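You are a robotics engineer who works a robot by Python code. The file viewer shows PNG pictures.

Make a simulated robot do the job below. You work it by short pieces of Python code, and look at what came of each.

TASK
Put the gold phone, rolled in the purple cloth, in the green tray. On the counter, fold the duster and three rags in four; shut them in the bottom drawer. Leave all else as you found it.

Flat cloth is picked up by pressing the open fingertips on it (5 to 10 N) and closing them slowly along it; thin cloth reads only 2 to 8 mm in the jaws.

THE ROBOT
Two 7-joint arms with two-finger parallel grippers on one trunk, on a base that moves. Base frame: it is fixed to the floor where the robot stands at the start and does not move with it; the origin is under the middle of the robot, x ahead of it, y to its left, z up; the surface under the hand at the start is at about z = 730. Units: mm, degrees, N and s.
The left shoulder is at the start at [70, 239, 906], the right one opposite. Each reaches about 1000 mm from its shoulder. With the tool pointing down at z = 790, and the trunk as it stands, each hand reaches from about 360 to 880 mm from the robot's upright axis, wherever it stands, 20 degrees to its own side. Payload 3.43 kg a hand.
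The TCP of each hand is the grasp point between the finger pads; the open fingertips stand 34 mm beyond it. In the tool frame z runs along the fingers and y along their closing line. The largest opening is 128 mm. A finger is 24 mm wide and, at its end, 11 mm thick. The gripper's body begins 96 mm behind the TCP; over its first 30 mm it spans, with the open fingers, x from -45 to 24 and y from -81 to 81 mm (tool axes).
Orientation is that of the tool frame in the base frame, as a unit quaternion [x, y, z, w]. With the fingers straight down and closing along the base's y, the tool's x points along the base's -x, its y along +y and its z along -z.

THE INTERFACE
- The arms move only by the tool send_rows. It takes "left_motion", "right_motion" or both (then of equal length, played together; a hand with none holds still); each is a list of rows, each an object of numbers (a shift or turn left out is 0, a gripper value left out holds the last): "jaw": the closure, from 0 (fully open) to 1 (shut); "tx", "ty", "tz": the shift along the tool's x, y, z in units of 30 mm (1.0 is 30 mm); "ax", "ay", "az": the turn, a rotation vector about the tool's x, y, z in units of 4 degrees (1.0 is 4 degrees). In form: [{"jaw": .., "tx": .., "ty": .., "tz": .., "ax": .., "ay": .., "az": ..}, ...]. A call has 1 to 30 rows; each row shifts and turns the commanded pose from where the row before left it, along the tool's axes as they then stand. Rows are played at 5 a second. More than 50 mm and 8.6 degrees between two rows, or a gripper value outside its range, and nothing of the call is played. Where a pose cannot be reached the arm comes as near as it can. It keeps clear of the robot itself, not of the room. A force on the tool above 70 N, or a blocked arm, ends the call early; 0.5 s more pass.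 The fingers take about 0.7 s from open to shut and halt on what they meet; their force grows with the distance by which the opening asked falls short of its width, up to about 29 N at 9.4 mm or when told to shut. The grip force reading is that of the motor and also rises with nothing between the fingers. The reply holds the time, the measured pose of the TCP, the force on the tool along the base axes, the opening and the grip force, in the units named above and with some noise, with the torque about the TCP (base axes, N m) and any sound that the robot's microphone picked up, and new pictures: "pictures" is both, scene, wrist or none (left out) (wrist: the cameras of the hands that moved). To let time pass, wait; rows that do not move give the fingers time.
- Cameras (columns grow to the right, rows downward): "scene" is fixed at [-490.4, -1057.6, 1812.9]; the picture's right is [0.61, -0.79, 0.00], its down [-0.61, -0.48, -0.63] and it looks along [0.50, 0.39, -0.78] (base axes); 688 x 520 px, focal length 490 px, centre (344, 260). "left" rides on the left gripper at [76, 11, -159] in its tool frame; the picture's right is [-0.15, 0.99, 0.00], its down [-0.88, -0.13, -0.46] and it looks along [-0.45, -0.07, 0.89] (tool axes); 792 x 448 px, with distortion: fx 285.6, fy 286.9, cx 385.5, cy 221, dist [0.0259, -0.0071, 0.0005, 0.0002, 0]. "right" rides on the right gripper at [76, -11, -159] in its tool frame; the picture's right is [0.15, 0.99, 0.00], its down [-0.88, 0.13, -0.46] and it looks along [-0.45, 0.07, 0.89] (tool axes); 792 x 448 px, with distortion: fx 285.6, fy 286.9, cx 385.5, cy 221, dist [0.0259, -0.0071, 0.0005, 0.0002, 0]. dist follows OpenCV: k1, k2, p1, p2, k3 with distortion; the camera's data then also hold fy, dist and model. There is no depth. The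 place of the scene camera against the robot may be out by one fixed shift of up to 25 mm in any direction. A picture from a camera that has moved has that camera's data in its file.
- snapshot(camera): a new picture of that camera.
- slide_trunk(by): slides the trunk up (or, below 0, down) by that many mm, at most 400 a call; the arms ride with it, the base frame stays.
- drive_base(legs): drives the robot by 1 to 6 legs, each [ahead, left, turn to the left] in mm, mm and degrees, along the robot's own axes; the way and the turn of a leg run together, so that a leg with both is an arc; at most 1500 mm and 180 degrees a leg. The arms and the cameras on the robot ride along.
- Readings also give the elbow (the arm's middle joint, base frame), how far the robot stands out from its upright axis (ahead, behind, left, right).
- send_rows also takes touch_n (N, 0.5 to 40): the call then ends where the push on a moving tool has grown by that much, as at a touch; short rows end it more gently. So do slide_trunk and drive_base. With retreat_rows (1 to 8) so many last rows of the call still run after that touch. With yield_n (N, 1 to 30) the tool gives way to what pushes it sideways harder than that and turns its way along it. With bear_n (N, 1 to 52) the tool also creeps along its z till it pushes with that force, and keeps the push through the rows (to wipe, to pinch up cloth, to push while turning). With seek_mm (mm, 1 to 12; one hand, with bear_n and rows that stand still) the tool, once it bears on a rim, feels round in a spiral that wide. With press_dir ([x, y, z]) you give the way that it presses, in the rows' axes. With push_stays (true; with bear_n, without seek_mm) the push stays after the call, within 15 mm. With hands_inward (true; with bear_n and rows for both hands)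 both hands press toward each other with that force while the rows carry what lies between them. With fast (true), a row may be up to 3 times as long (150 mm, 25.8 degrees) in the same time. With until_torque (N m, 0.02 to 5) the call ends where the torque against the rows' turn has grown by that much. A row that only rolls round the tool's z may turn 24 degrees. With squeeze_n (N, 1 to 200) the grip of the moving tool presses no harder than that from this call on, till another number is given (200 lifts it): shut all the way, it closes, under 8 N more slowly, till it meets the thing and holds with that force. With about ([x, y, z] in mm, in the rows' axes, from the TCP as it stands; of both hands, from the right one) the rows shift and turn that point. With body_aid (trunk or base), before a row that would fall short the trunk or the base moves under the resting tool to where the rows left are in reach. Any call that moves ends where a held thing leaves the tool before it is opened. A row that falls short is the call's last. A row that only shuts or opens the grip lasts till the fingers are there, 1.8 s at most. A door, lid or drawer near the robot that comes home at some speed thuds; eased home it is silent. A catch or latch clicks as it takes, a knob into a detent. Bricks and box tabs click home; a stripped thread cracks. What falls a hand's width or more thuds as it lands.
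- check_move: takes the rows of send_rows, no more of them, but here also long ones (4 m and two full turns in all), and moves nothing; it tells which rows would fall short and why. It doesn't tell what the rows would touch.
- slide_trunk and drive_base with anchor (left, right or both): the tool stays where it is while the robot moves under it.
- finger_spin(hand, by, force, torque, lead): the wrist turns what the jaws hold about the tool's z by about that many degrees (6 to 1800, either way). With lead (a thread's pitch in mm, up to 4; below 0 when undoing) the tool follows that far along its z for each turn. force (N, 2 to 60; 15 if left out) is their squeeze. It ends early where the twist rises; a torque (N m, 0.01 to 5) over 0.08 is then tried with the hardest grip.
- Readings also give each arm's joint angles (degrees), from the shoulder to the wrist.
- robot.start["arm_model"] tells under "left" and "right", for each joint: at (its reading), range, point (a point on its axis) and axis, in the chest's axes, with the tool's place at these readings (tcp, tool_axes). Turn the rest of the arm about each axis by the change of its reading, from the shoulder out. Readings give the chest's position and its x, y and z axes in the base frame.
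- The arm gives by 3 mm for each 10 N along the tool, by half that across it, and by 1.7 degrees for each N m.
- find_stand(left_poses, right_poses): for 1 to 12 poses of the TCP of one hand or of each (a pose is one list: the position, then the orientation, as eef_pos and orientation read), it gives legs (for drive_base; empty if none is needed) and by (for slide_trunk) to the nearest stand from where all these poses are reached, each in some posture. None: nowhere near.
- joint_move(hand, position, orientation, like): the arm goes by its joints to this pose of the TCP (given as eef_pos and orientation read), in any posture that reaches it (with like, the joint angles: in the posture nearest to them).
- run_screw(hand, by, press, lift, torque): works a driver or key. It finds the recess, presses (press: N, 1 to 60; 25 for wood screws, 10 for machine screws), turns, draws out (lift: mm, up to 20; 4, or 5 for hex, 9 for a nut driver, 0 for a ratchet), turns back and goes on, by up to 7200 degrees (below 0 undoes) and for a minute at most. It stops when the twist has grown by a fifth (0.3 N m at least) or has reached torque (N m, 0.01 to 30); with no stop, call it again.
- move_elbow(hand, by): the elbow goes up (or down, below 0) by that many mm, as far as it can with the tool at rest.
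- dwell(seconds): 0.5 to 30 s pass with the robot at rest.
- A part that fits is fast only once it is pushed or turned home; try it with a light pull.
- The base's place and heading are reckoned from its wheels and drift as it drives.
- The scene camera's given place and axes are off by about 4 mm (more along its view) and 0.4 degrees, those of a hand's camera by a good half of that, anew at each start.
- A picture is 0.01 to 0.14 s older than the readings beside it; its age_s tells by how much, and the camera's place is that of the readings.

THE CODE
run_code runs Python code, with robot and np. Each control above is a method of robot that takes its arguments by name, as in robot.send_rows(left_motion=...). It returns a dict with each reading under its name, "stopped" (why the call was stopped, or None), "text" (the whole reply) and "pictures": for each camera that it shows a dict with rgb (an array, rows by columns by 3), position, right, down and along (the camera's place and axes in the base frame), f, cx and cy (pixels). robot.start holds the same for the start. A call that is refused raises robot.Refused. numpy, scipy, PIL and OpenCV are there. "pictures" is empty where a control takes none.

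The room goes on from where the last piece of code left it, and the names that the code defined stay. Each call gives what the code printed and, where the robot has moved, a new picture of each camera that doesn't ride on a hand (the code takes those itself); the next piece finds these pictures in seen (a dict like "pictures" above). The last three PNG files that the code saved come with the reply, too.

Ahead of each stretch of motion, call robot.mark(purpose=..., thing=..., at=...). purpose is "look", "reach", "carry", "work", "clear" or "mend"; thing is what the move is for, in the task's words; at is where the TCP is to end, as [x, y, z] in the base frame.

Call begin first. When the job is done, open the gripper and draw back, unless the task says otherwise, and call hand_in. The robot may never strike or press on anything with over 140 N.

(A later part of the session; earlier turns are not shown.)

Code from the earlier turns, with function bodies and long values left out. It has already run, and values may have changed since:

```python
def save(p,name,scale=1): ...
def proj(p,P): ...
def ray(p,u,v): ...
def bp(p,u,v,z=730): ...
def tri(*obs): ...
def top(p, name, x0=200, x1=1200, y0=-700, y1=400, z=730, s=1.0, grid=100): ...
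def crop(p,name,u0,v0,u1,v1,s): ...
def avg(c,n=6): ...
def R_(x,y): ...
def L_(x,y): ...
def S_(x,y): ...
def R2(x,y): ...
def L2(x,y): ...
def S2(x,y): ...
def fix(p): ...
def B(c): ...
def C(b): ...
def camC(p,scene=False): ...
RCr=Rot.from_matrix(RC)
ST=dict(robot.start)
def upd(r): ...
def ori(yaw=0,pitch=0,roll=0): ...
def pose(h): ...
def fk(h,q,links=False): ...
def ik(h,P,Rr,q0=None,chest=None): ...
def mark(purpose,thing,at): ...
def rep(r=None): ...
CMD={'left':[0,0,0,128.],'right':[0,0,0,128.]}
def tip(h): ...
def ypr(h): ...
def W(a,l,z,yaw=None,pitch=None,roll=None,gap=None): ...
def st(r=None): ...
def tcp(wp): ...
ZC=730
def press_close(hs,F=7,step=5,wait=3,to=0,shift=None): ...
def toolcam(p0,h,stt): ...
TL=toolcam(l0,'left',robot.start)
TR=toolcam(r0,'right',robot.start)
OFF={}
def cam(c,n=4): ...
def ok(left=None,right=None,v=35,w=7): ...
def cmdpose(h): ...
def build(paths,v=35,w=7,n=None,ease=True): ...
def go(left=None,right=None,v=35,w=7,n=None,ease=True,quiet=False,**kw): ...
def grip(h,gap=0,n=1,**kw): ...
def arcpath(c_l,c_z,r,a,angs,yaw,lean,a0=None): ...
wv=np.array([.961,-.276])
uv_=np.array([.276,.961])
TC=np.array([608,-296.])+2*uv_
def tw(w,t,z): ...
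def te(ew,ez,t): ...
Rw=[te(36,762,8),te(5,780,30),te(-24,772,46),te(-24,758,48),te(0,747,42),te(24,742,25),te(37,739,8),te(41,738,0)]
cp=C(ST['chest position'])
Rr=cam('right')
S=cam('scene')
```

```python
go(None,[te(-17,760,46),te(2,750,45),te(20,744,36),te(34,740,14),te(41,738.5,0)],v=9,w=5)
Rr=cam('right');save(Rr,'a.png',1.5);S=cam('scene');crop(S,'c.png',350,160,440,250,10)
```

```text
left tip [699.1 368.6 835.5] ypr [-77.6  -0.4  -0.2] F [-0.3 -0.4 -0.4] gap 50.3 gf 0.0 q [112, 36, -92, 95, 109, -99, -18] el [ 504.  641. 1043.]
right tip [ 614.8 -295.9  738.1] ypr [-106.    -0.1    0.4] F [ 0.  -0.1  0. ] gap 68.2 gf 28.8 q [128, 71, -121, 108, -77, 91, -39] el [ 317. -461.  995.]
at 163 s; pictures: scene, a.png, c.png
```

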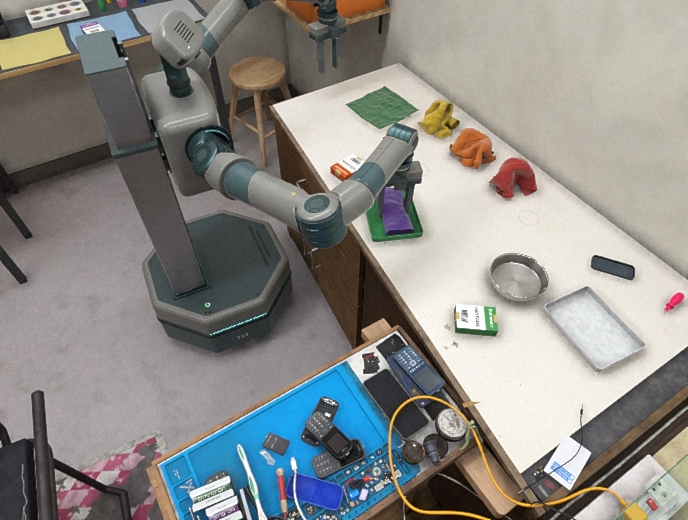

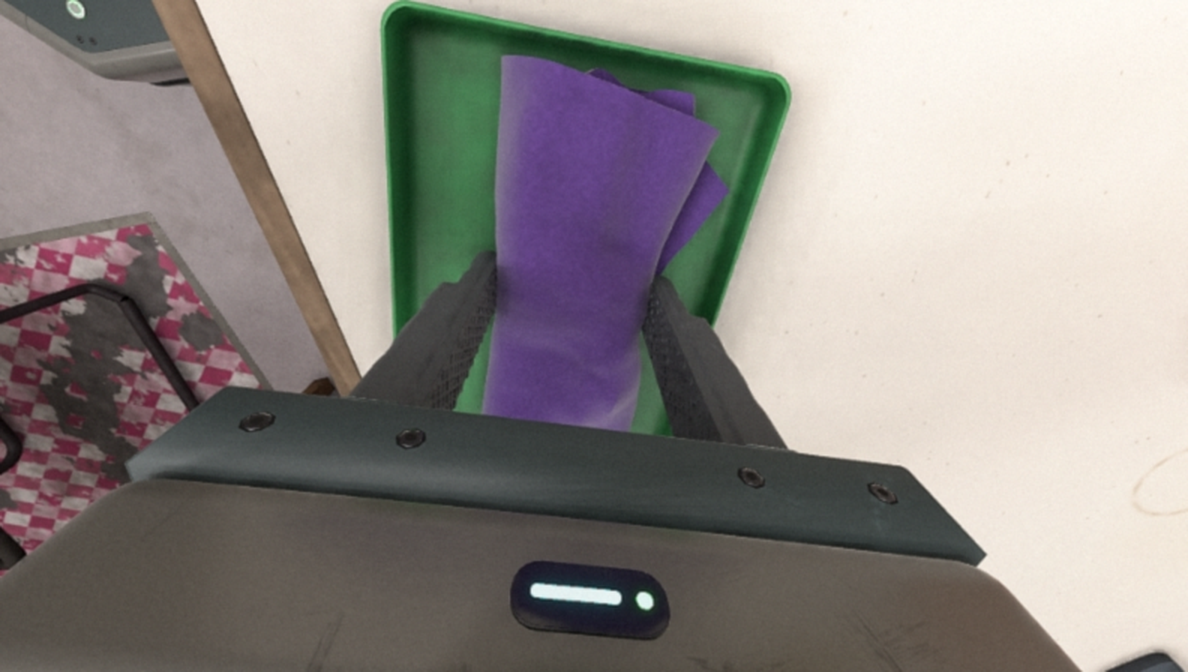

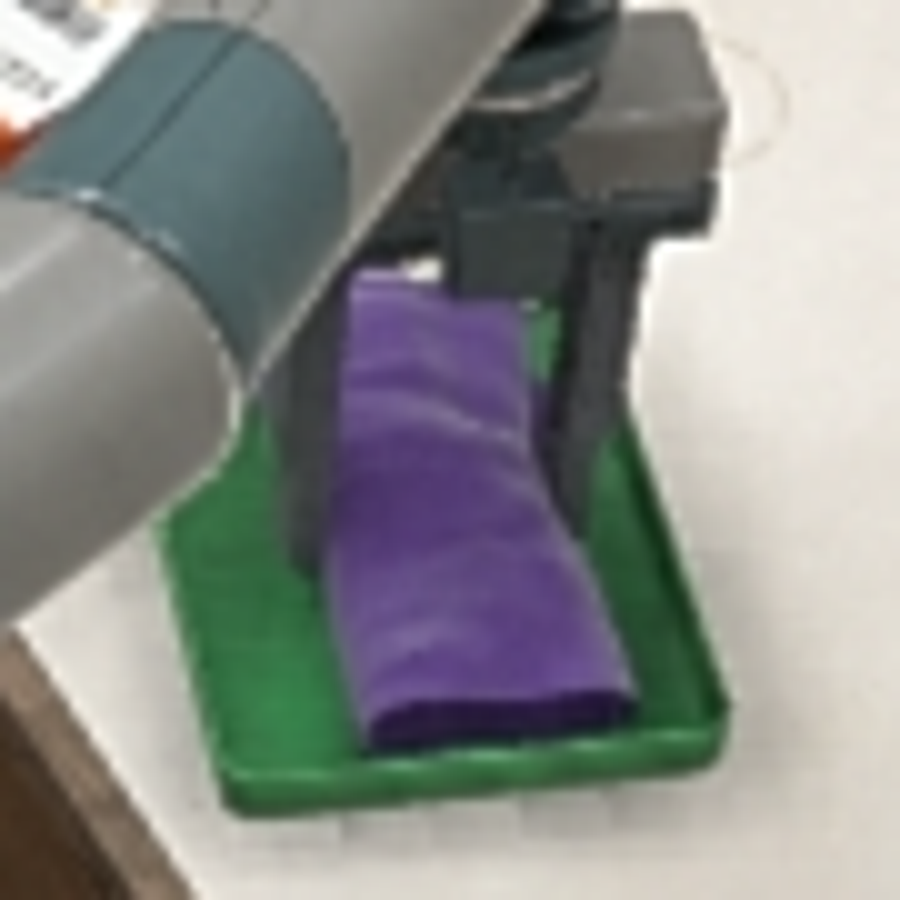

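```python
HIST=[]
_cam=cam
def cam(c,n=3):
    q=_cam(c,n);q['name']=c;HIST.append(q);return q
def synth(h,tp,y,p=0,r=0):
    T=TL if h=='left' else TR;R=ori(y,p,r);P=np.array(tp)-34*R.apply([0,0,1]);q=dict(T)
    q['position']=P+R.apply(T['position']+OFF[h])
    for k in('right','down','along'): q[k]=R.apply(T[k])
    return q
go(None,[tw(7,0,736)],n=1,quiet=True)
mark('clear','gold phone in the purple cloth',(640,-280,850))
CMD['right'][3]=68;grip('right',79,n=2)
go(None,[tw(7,0,775),W(640,-280,820,-100,gap=60)],v=22)
Rr=cam('right');save(Rr,'a.png',1.5);S=cam('scene');crop(S,'c.png',350,160,440,250,10)
q=synth('left',(616.1,39.9,1043.1),0.1)
print('shelf corner',tri((q,1447/2,722/2),(S,389,9)))
X=tri((q,1447/2,722/2),(S,389,9))[0];print(bp(q,1575/2,260/2,X[2]),bp(S,308,28,X[2]),bp(S,272,0,X[2]))
```

```text
right gap 79.3 gf 0.1 None
left tip [699.  368.5 835.5] ypr [-77.7  -0.4  -0.2] F [-0.  -0.4 -0.4] gap 50.3 gf 0.1 q [112, 36, -92, 95, 110, -99, -18] el [ 504.  641. 1043.]
right tip [ 639.7 -279.2  820.5] ypr [-100.3    0.1    0.1] F [ 0.2 -0.4  0. ] gap 60.2 gf 0.1 q [132, 64, -117, 101, -71, 98, -46] el [ 343. -438. 1036.]
shelf corner (array([1078.7,  579.3,  889.6]), [3.0906512905179024, 1.048688285183701])
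[664.9 498.2 889.6] [722.  580.8 889.6] [682.  871.9 889.6]
at 167 s; pictures: scene, a.png, c.png
```

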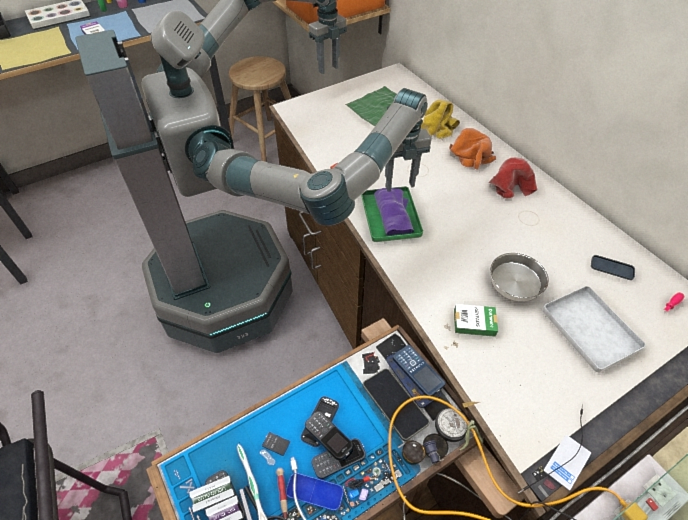

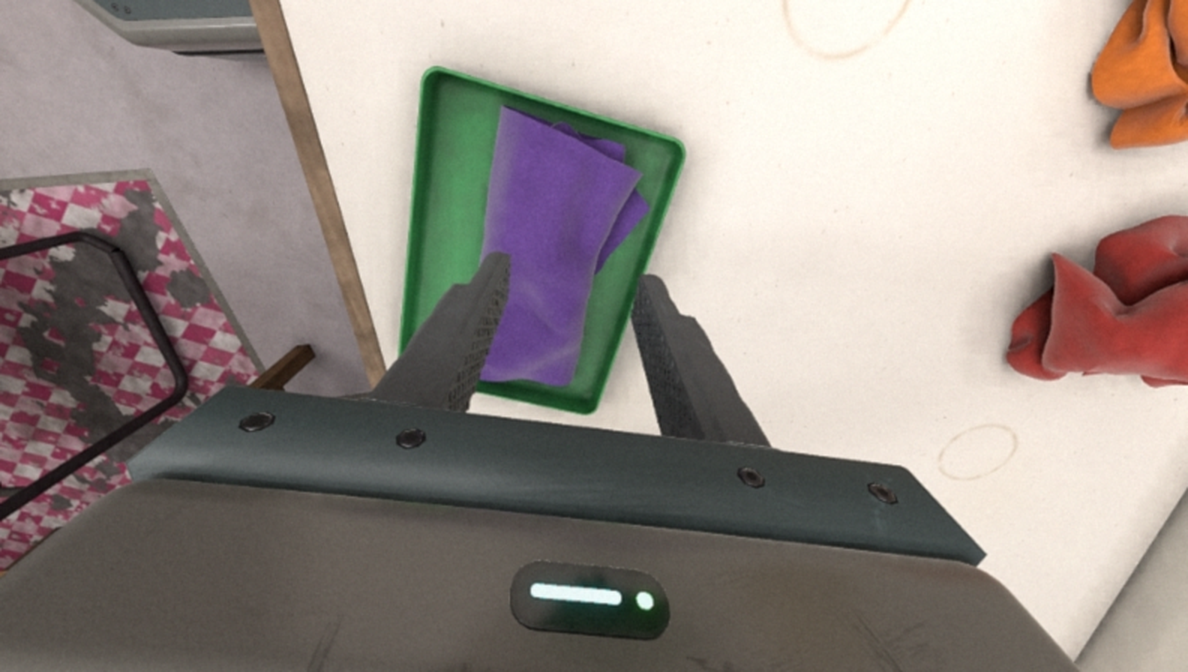

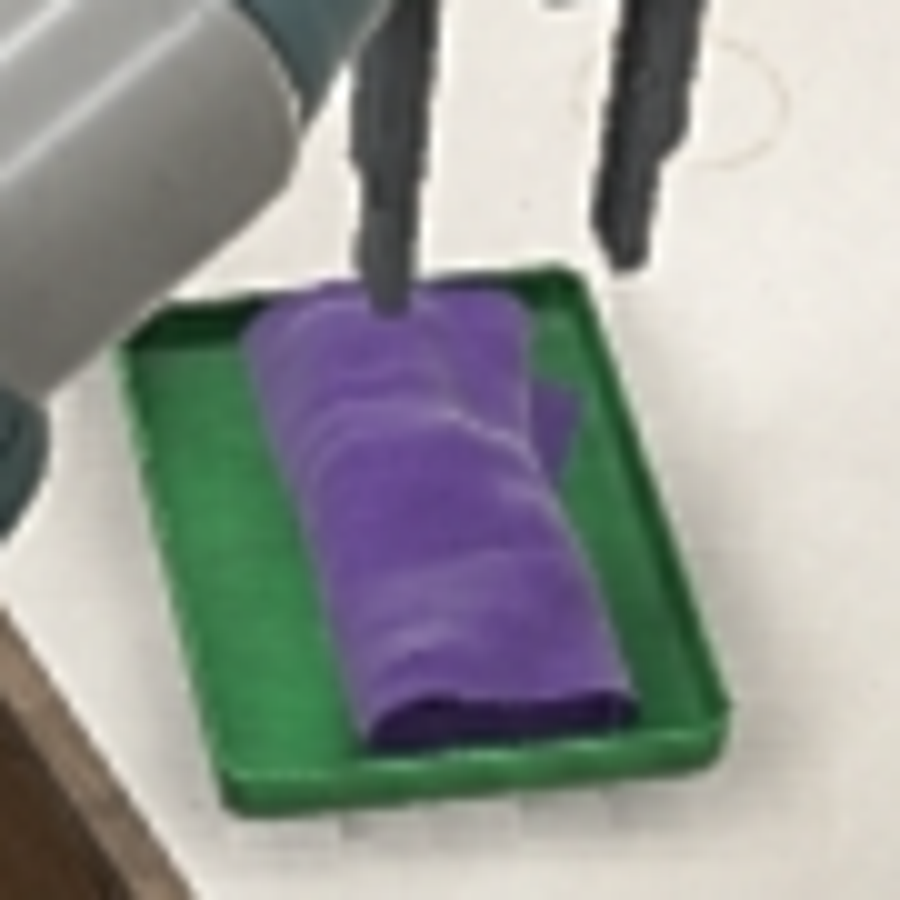

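```python
q2=synth('left',(541,137.2,763.4),-0.2,0.2,36.4)
print('shelf front corner',tri((q2,1085/1.5,367/1.5),(S,308,29)))
print('box',tri((q,1500/2,718/2),(S,384,3)))
crop(S,'a.png',250,0,440,140,7)
top(S,'b.png',680,1150,-450,380,z=ZC+1,s=1.7,grid=50)
cp=C(ST['chest position']);print(cp)
for dz in(0,150,300):
  for h,wp in[('right',W(872,122,731,-78,0,0)),('left',W(832,292,731,-78,0,0)),('left',W(475,330,745,-90,50,0)),('left',W(475,200,745,-90,50,0)),('right',W(475,60,745,-90,50,0)),('right',W(475,200,745,-90,50,0)),('right',W(975,-340,760,0,35,0))]:
    R=ori(*wp[3:6]);P=np.array(wp[:3])-34*R.apply([0,0,1]);a=ik(h,P,R,chest=cp+[0,0,dz])
    print(dz,h,wp[:5],a[0].round(),round(a[1],1),a[2].round())
```

```text
shelf front corner (array([711. , 532.6, 907.1]), [7.179447919646628, 2.0494929605562686])
box (array([1077.8,  621.5,  893.8]), [5.782973145885456, 1.8332676741682137])
[103.2 170.9 904. ]
0 right [872, 122, 731, -78, 0] [ 104.    4. -109.   45.  -67.   88.  -64.] 0.0 [ 589.  -63. 1001.]
0 left [832, 292, 731, -78, 0] [101.  18. -97.  66. 101. -92. -31.] 0.0 [579. 516. 984.]
0 left [475, 330, 745, -90, 50] [ 167.  -19. -140.  141.   89.  -30.   46.] 160.0 [ 282.  255. 1288.]
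0 left [475, 200, 745, -90, 50] [ 128.  -14. -103.  141.   84.  -93.   66.] 74.9 [ 495.  279. 1152.]
0 right [475, 60, 745, -90, 50] [ 162.  -20. -127.  141.  -91.   45.   58.] 133.1 [ 308.  104. 1274.]
0 right [475, 200, 745, -90, 50] [ 138.  -20. -105.  141.  -98.   82.   72.] 34.4 [ 435.  109. 1193.]
0 right [975, -340, 760, 0, 35] [ 100.   47.  -99.   56.  -90.   59. -169.] 2.9 [ 481. -358.  958.]
150 right [872, 122, 731, -78, 0] [  93.    4. -112.   47.  -72.   77.  -62.] 0.0 [ 599.  -66. 1068.]
150 left [832, 292, 731, -78, 0] [  91.   19. -101.   67.   95.  -81.  -30.] 0.0 [ 586.  518. 1054.]
150 left [475, 330, 745, -90, 50] [  91.  -15. -144.  141.   48. -112.   85.] 127.0 [ 579.  281. 1037.]
150 left [475, 200, 745, -90, 50] [  95.  -20. -128.  141.   55. -112.   79.] 49.3 [ 564.  241. 1071.]
150 right [475, 60, 745, -90, 50] [  93.  -20. -140.  141. -128.  112.   87.] 101.6 [ 566.   99. 1050.]
150 right [475, 200, 745, -90, 50] [  96.  -20. -123.  141. -126.  112.   76.] 15.4 [ 563.  105. 1077.]
150 right [975, -340, 760, 0, 35] [  92.   46. -111.   55.  -84.   41. -169.] 0.0 [ 491. -352. 1059.]
300 right [872, 122, 731, -78, 0] [  79.   -2. -115.   31.  -74.   69.  -70.] 0.0 [ 587.  -21. 1115.]
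300 left [832, 292, 731, -78, 0] [  79.   15. -105.   58.   90.  -70.  -34.] 0.0 [ 583.  490. 1117.]
300 left [475, 330, 745, -90, 50] [  43.   35. -119.  141.  -25. -112.   16.] 14.1 [409. 632. 923.]
300 left [475, 200, 745, -90, 50] [  77.  -13. -144.  134.   30. -112.   74.] 19.9 [ 566.  296. 1086.]
300 right [475, 60, 745, -90, 50] [  75.    3. -144.  140. -161.  112.   64.] 43.4 [ 578.  -71. 1072.]
300 right [475, 200, 745, -90, 50] [  76.  -20. -143.  128. -146.  112.   75.] 4.1 [ 548.   98. 1087.]
300 right [975, -340, 760, 0, 35] [  75.   41. -103.   46.  -90.   31. -169.] 10.2 [ 501. -324. 1112.]
at 167 s; pictures: a.png, b.png
```

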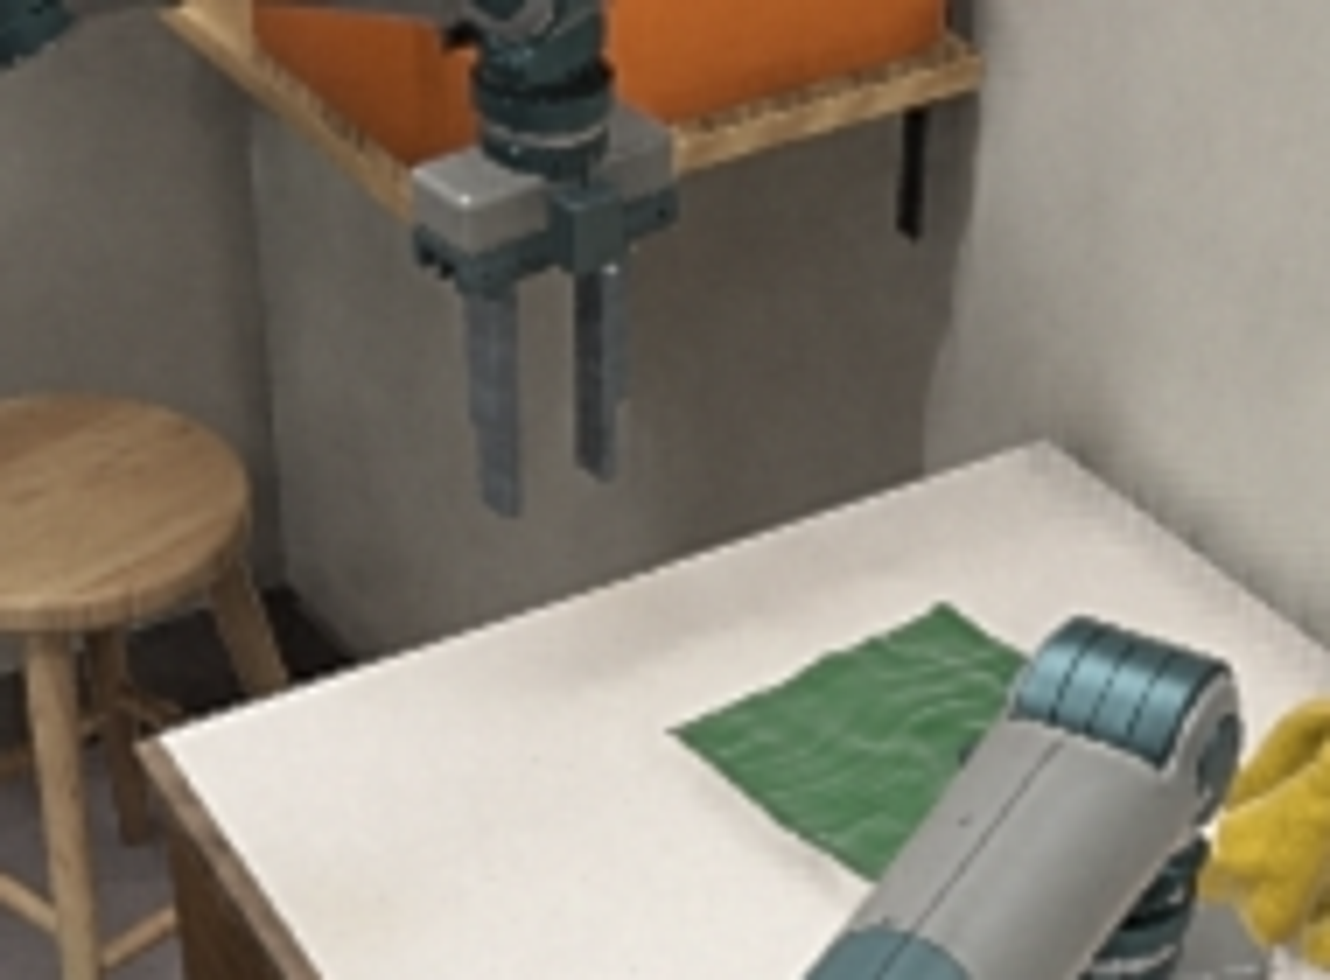

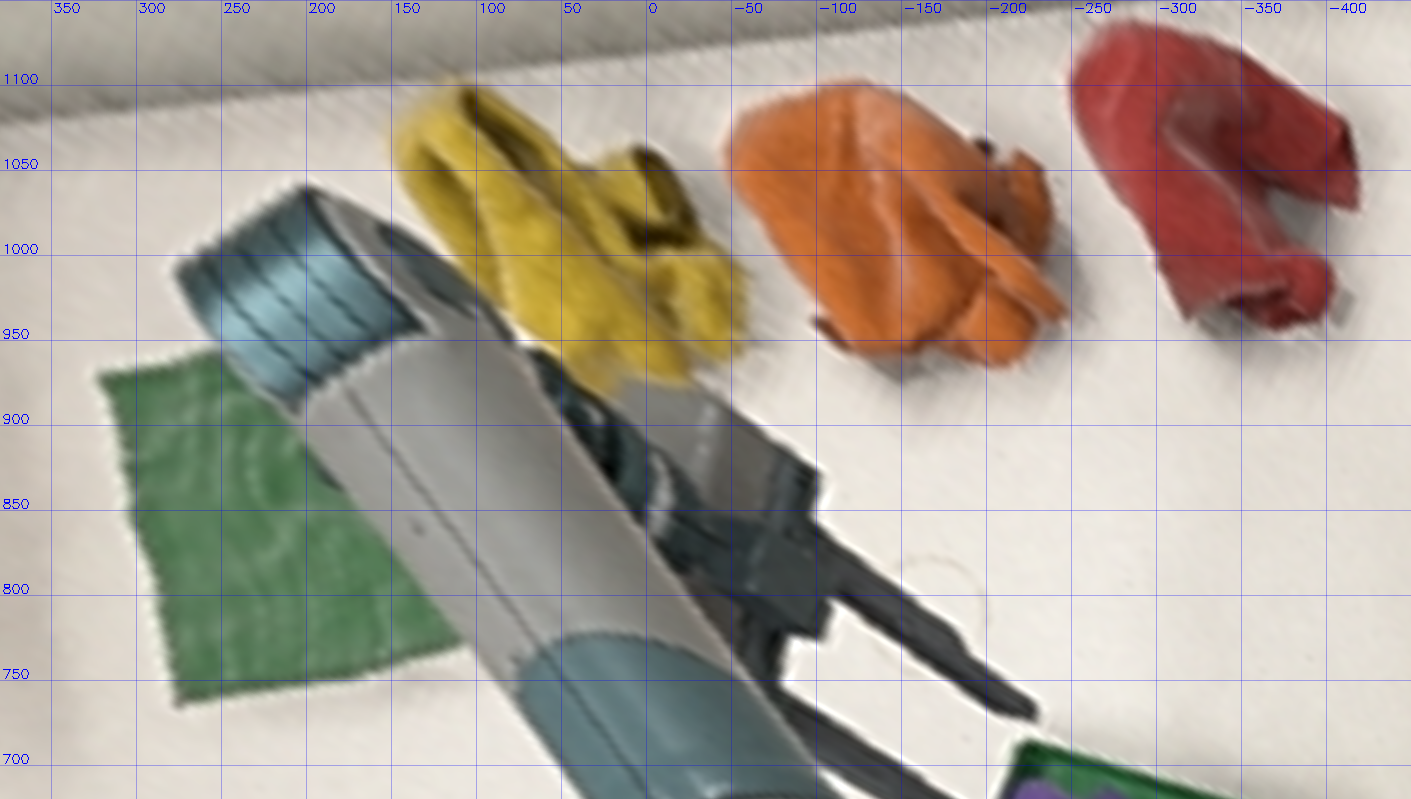

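```python
def chk(h,wps):
    p,R=pose(h);rows=[]
    for wp in wps:
        Rn=ori(*wp[3:6]);pn=np.array(wp[:3],float)-34*Rn.apply([0,0,1])
        d=R.inv().apply(pn-p);rv=np.degrees((R.inv()*Rn).as_rotvec())
        rows.append({k:float(x) for k,x in zip(('tx','ty','tz','ax','ay','az'),np.r_[d/30,rv/4])});p,R=pn,Rn
    return robot.check_move(**{h+'_motion':rows})['text']
def P7(wp):
    R=ori(*wp[3:6]);P=np.array(wp[:3],float)-34*R.apply([0,0,1]);return [*map(float,B(P)),*map(float,(RCr*R).as_quat())]
for h,l in[('right',330),('right',200),('left',60)]:
    print(h,l,robot.find_stand(**{h+'_poses':[P7(W(470,l,748,-90,45,0))]})['text'])
print(chk('left',[W(600,100,850,-90,0,0),W(470,60,748,-90,45,0)]))
```

```text
right 330 legs: []
by: -100.0
right 200 legs: []
by: -100.0
left 60 legs: []
by: -100.0
left hand would fall short: row 2 (row 2: the arm would meet the robot's body; short by 4.0 mm and 1.0 degrees; the last pose is in reach with the trunk moved by -100.0 mm; with body_aid the robot looks for a place from which the rows are in reach)
at 167 s; pictures: scene
```

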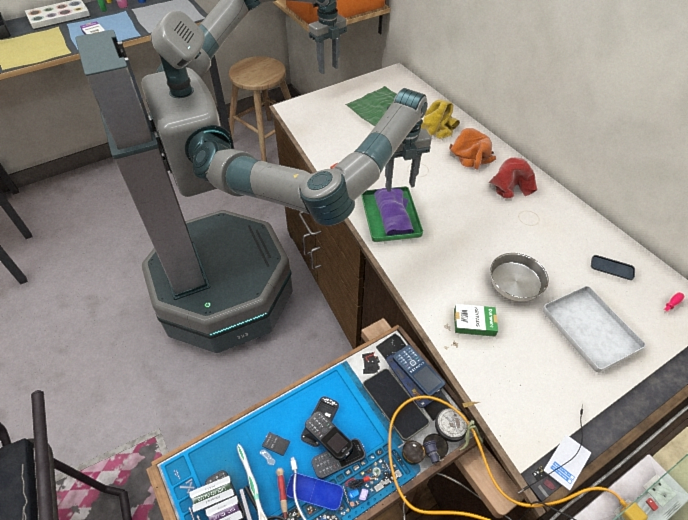

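```python
Lw=[W(760,330,830,-78,0,0,48),W(831,290,790,-78,0,0,48)];Rw=[W(780,-60,850,-88,0,0,48),W(870,122,790,-78,0,0,48)]
if ok(Lw,Rw):
    mark('reach','duster',tcp(Rw[-1]))
    go(Lw,Rw,v=40)
    Rr=cam('right');L=cam('left');top(Rr,'a.png',700,1010,50,370,z=732,s=3.2,grid=50);top(L,'b.png',700,1010,50,370,z=732,s=3.2,grid=50);save(Rr,'c.png',2)
```

```text
left tip [830.9 291.3 789.8] ypr [-77.6   0.1  -0. ] F [-0.2  0.1 -0.2] gap 47.3 gf 0.1 q [106, 17, -94, 63, 103, -97, -32] el [ 571.  509. 1016.]
right tip [869.9 121.6 788.2] ypr [-77.9  -0.1  -0.2] F [ 0.2 -0.6  0.1] gap 47.2 gf 0.2 q [109, 4, -108, 44, -66, 93, -64] el [ 582.  -61. 1034.]
at 171 s; pictures: scene, a.png, b.png, c.png
```

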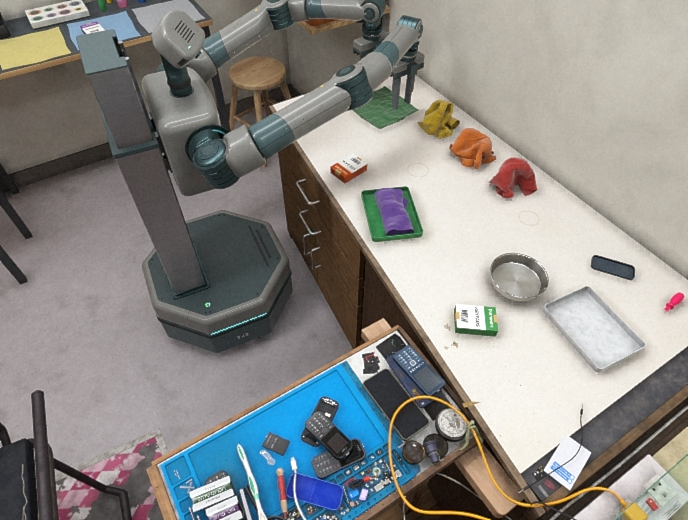

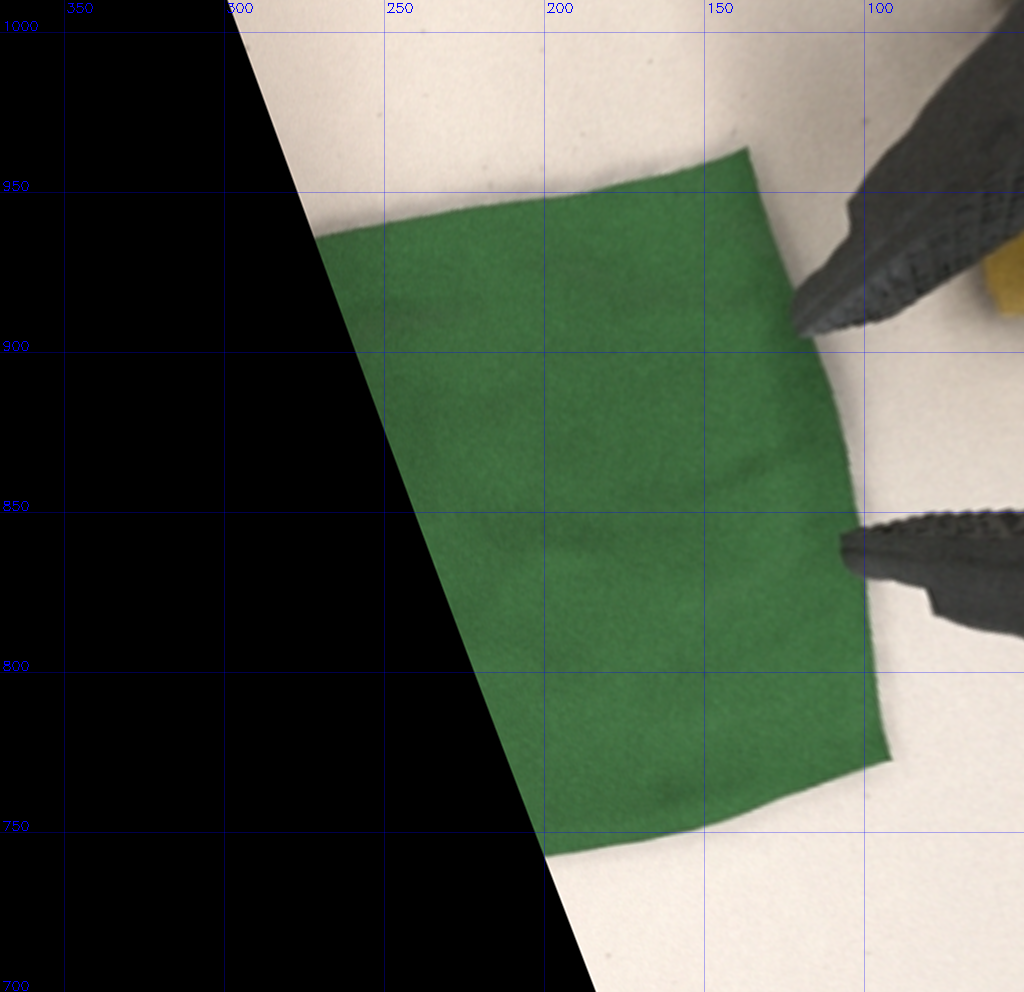

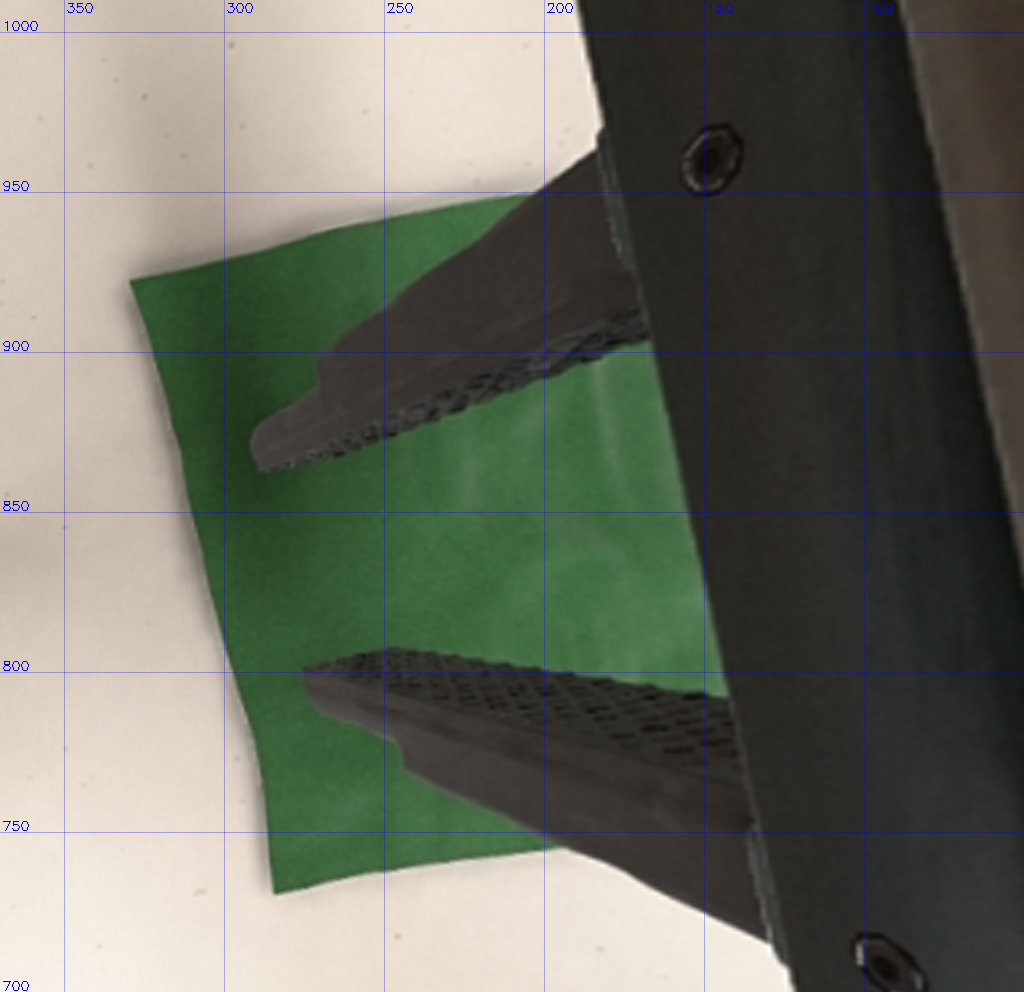

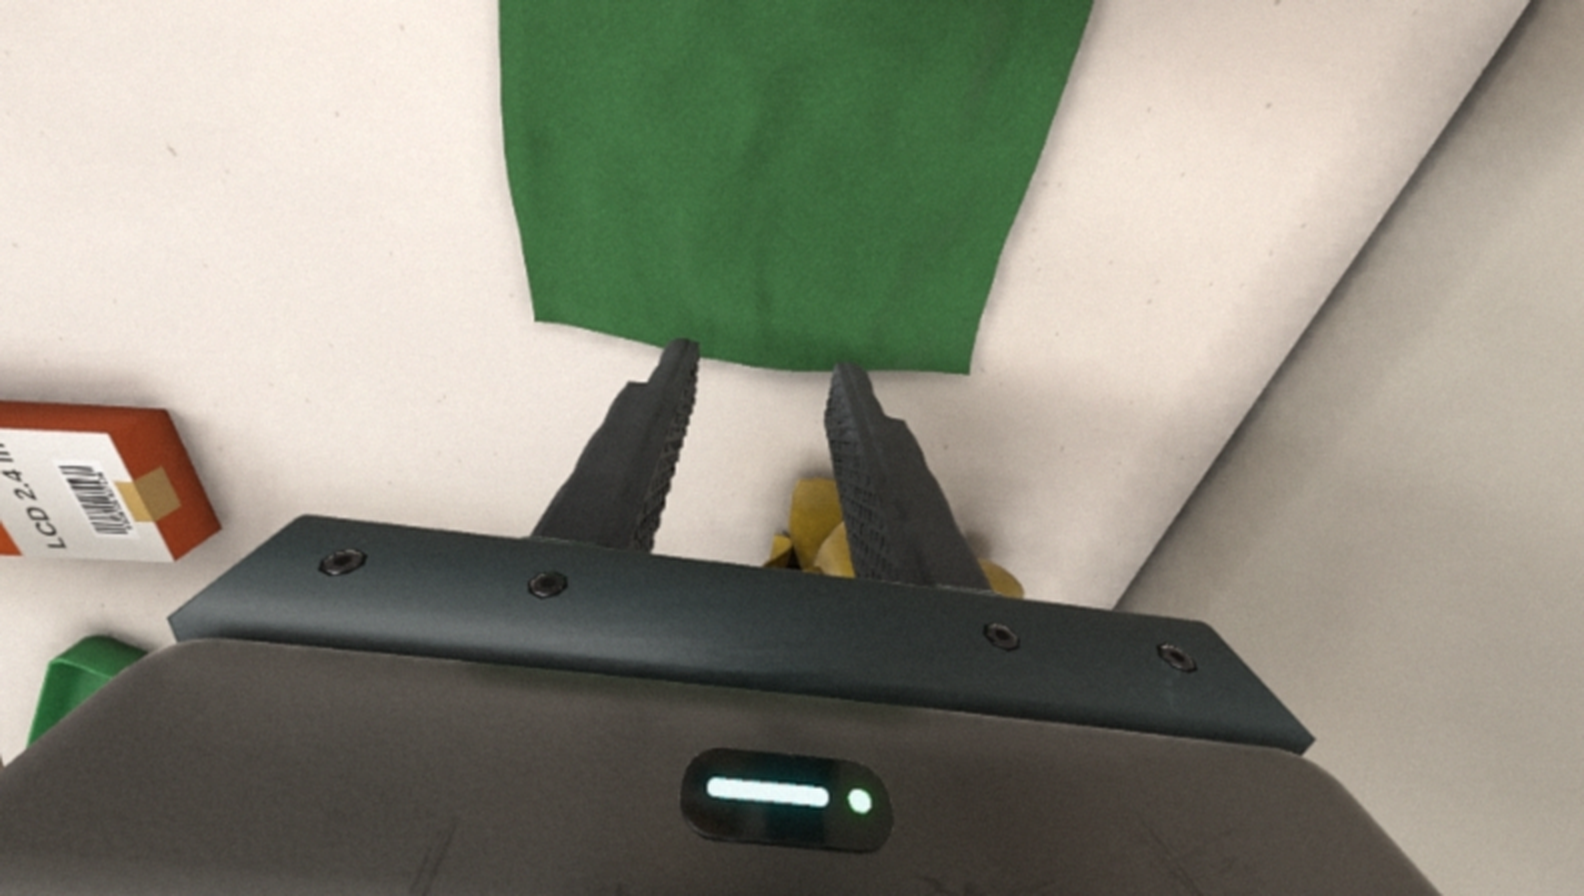

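```python
def press_close(hs,F=7,step=4.5,wait=3,shift=None):
    if isinstance(hs,str): hs=[hs]
    g0=max(CMD[h][3] for h in hs);n=max(1,int(round((g0-9)/step)))
    rows={}
    for h in hs:
        R=pose(h)[1];d=np.zeros(3)
        if shift and h in shift: d=R.inv().apply([*shift[h],0])/n/30
        j=lambda g: float(1-g/128)
        rows[h+'_motion']=[dict(jaw=j(CMD[h][3]))]*wait+[dict(jaw=j(g),tx=float(d[0]),ty=float(d[1]),tz=float(d[2])) for g in np.linspace(CMD[h][3],9,n+1)[1:]]+[dict(jaw=1.0)]*2
        CMD[h][3]=0
    t0=ST['t'];r=upd(robot.send_rows(**rows,bear_n=F))
    print('took',round(r['t']-t0,1));st(r);return r
go([W(829.7,289.5,734,-77.5,gap=46)],[W(866,120.7,734,-77.5,gap=46)],v=22,quiet=True)
press_close(['left','right'])
if min(ST['left_finger_gap'],ST['right_finger_gap'])>1:
    mark('work','duster',(840,130,850))
    go([W(828,289,770),W(815,289,822,-82)],[W(864,121,770),W(841,119,822,-82)],v=20)
Rr=cam('right');L=cam('left');save(Rr,'a.png',1.5);save(L,'b.png',1.5);S=cam('scene');crop(S,'c.png',330,50,450,150,8)
```

```text
took 23.0
left tip [829.7 289.4 731.4] ypr [-77.7   0.1  -0.2] F [-0.1 -1.6  7.1] gap 8.1 gf 3.6 q [100, 18, -94, 67, 99, -93, -30] el [578. 518. 979.]
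right tip [865.4 120.2 731.1] ypr [-77.8   0.2  -0.1] F [0.  0.4 6.6] gap 2.3 gf 29.1 q [106, 6, -110, 51, -67, 86, -61] el [ 587.  -79. 1012.]
left tip [815.1 288.5 821. ] ypr [-82.  -0.  -0.] F [-0.5 -0.  -0.2] gap 8.1 gf 3.7 q [107, 18, -91, 65, 103, -100, -34] el [ 567.  514. 1027.]
right tip [841.6 119.5 820.7] ypr [-81.7   0.1  -0.3] F [ 0.1 -0.2  0. ] gap 2.3 gf 28.7 q [113, 7, -108, 53, -64, 93, -55] el [ 570.  -88. 1063.]
at 199 s; pictures: scene, a.png, b.png, c.png
```

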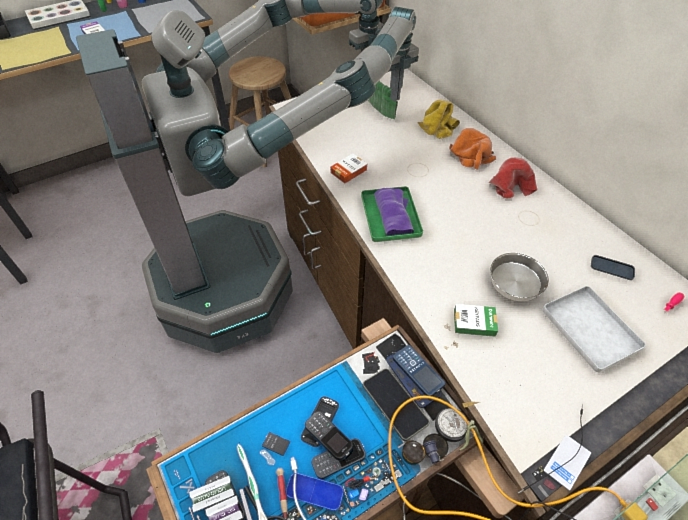

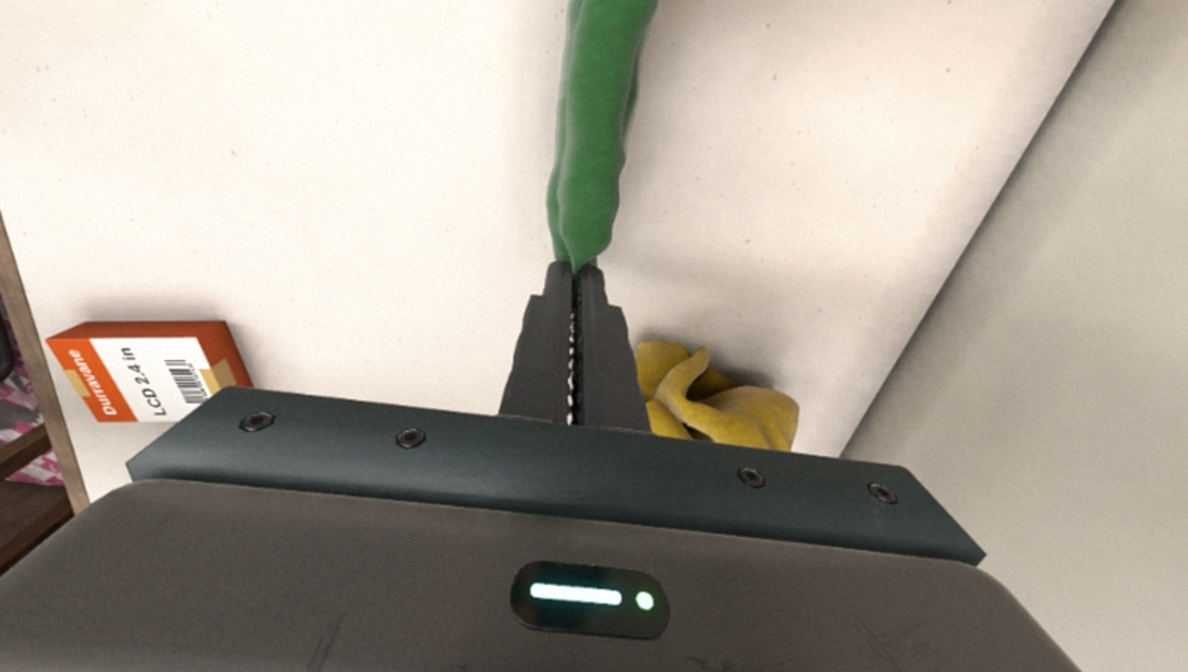

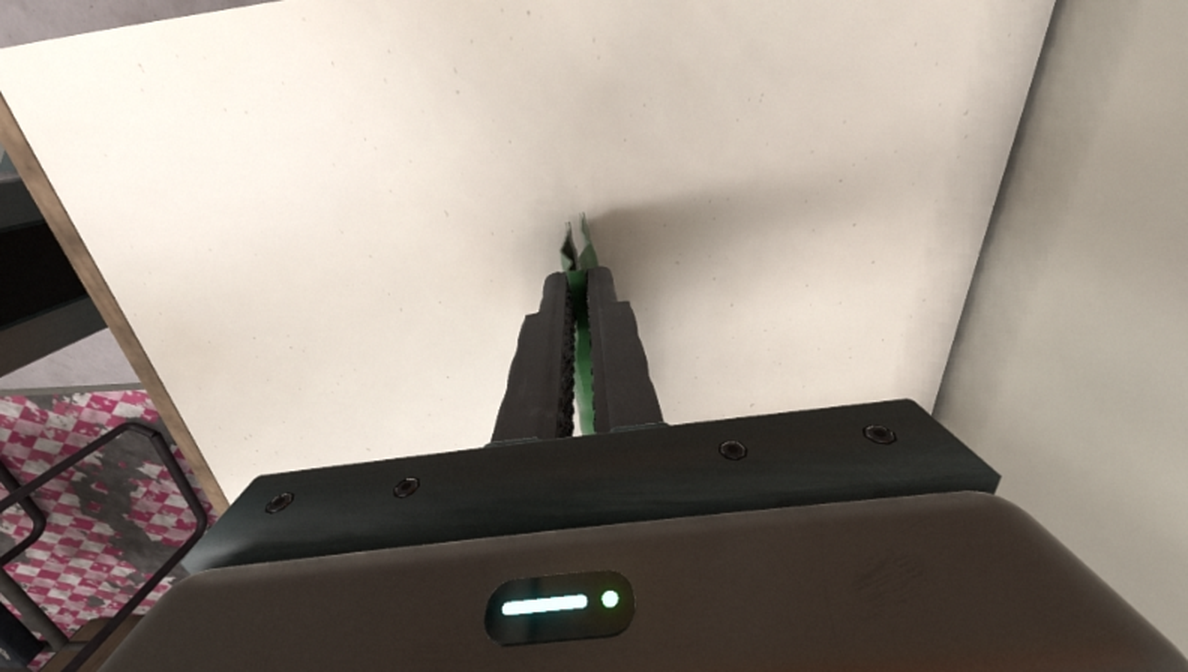

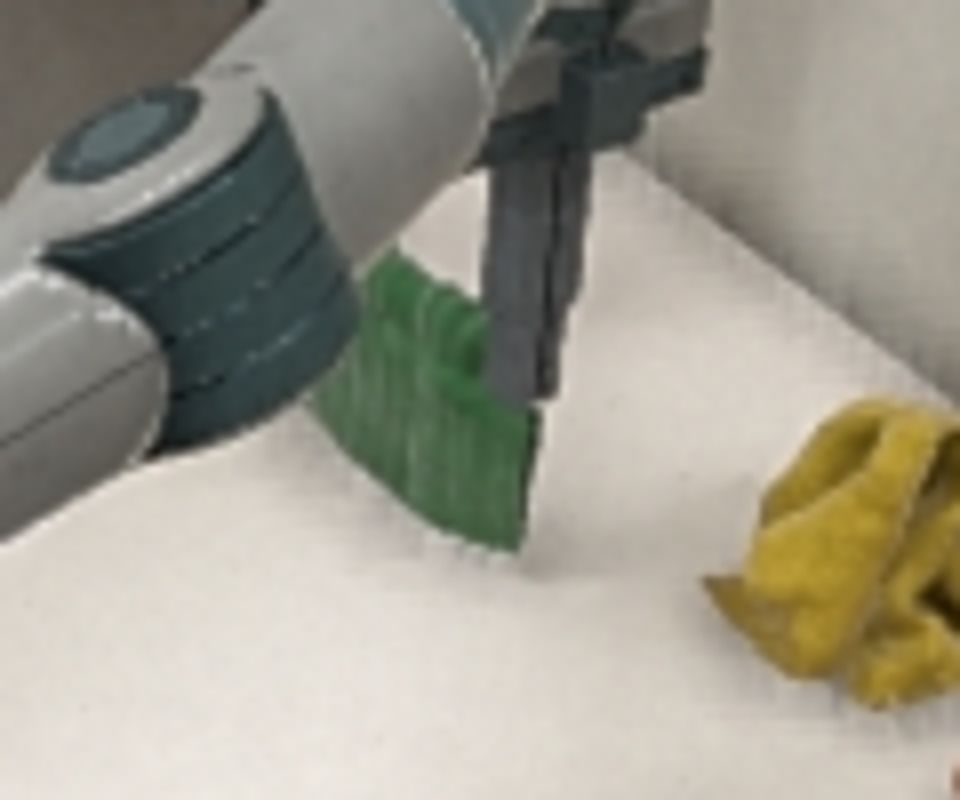

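```python
Lw=[W(795,287,803,-86,8),W(745,286,770,-90,30),W(700,286,744,-90,48)];Rw=[W(808,117,803,-86,8),W(746,115,770,-90,30),W(700,115,744,-90,48)]
if ok(Lw,Rw,18,6):
    mark('work','duster',(675,115,767))
    go(Lw,Rw,v=18,w=6)
    CMD['left'][3]=8;CMD['right'][3]=3
    grip(['left','right'],15)
    Lw=[W(680,286,753,-90,48),W(655,286,768,-90,42),W(660,330,830,-90,10)];Rw=[W(680,115,753,-90,48),W(655,115,768,-90,42),W(680,120,830,-70,10)]
    mark('clear','duster',tcp(Rw[-1]))
    go(Lw,Rw,v=22,w=7)
    Rr=cam('right');L=cam('left');top(Rr,'a.png',620,870,50,370,z=734,s=3.2,grid=50);top(L,'b.png',620,870,50,370,z=734,s=3.2,grid=50);S=cam('scene');crop(S,'c.png',300,70,420,170,8)
```

```text
left tip [699.8 286.3 745.2] ypr [-89.9  47.9  -0.2] F [0.8 0.3 0.5] gap 8.1 gf 3.1 q [103, 32, -101, 137, 49, -92, 16] el [537. 617. 987.]
right tip [699.8 114.6 744. ] ypr [-90.   47.6  -0.2] F [-2.2 -2.5  1.5] gap 2.5 gf 28.8 q [123, 17, -122, 133, -126, 76, 36] el [ 532. -161. 1120.]
left gap 15.1 gf 0.2 None
right gap 15.5 gf 0.1 None
left tip [660.4 329.9 829.7] ypr [-90.1  10.2  -0.4] F [-0.1 -0.3 -0.4] gap 15.1 gf 0.1 q [112, 37, -88, 112, 102, -94, -15] el [ 500.  647. 1043.]
right tip [680.4 120.3 831.1] ypr [-70.1  10.   -0.1] F [-0.7 -0.9  0.7] gap 15.5 gf 0.1 q [127, 22, -109, 103, -67, 77, -34] el [ 507. -192. 1142.]
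at 205 s; pictures: scene, a.png, b.png, c.png
```

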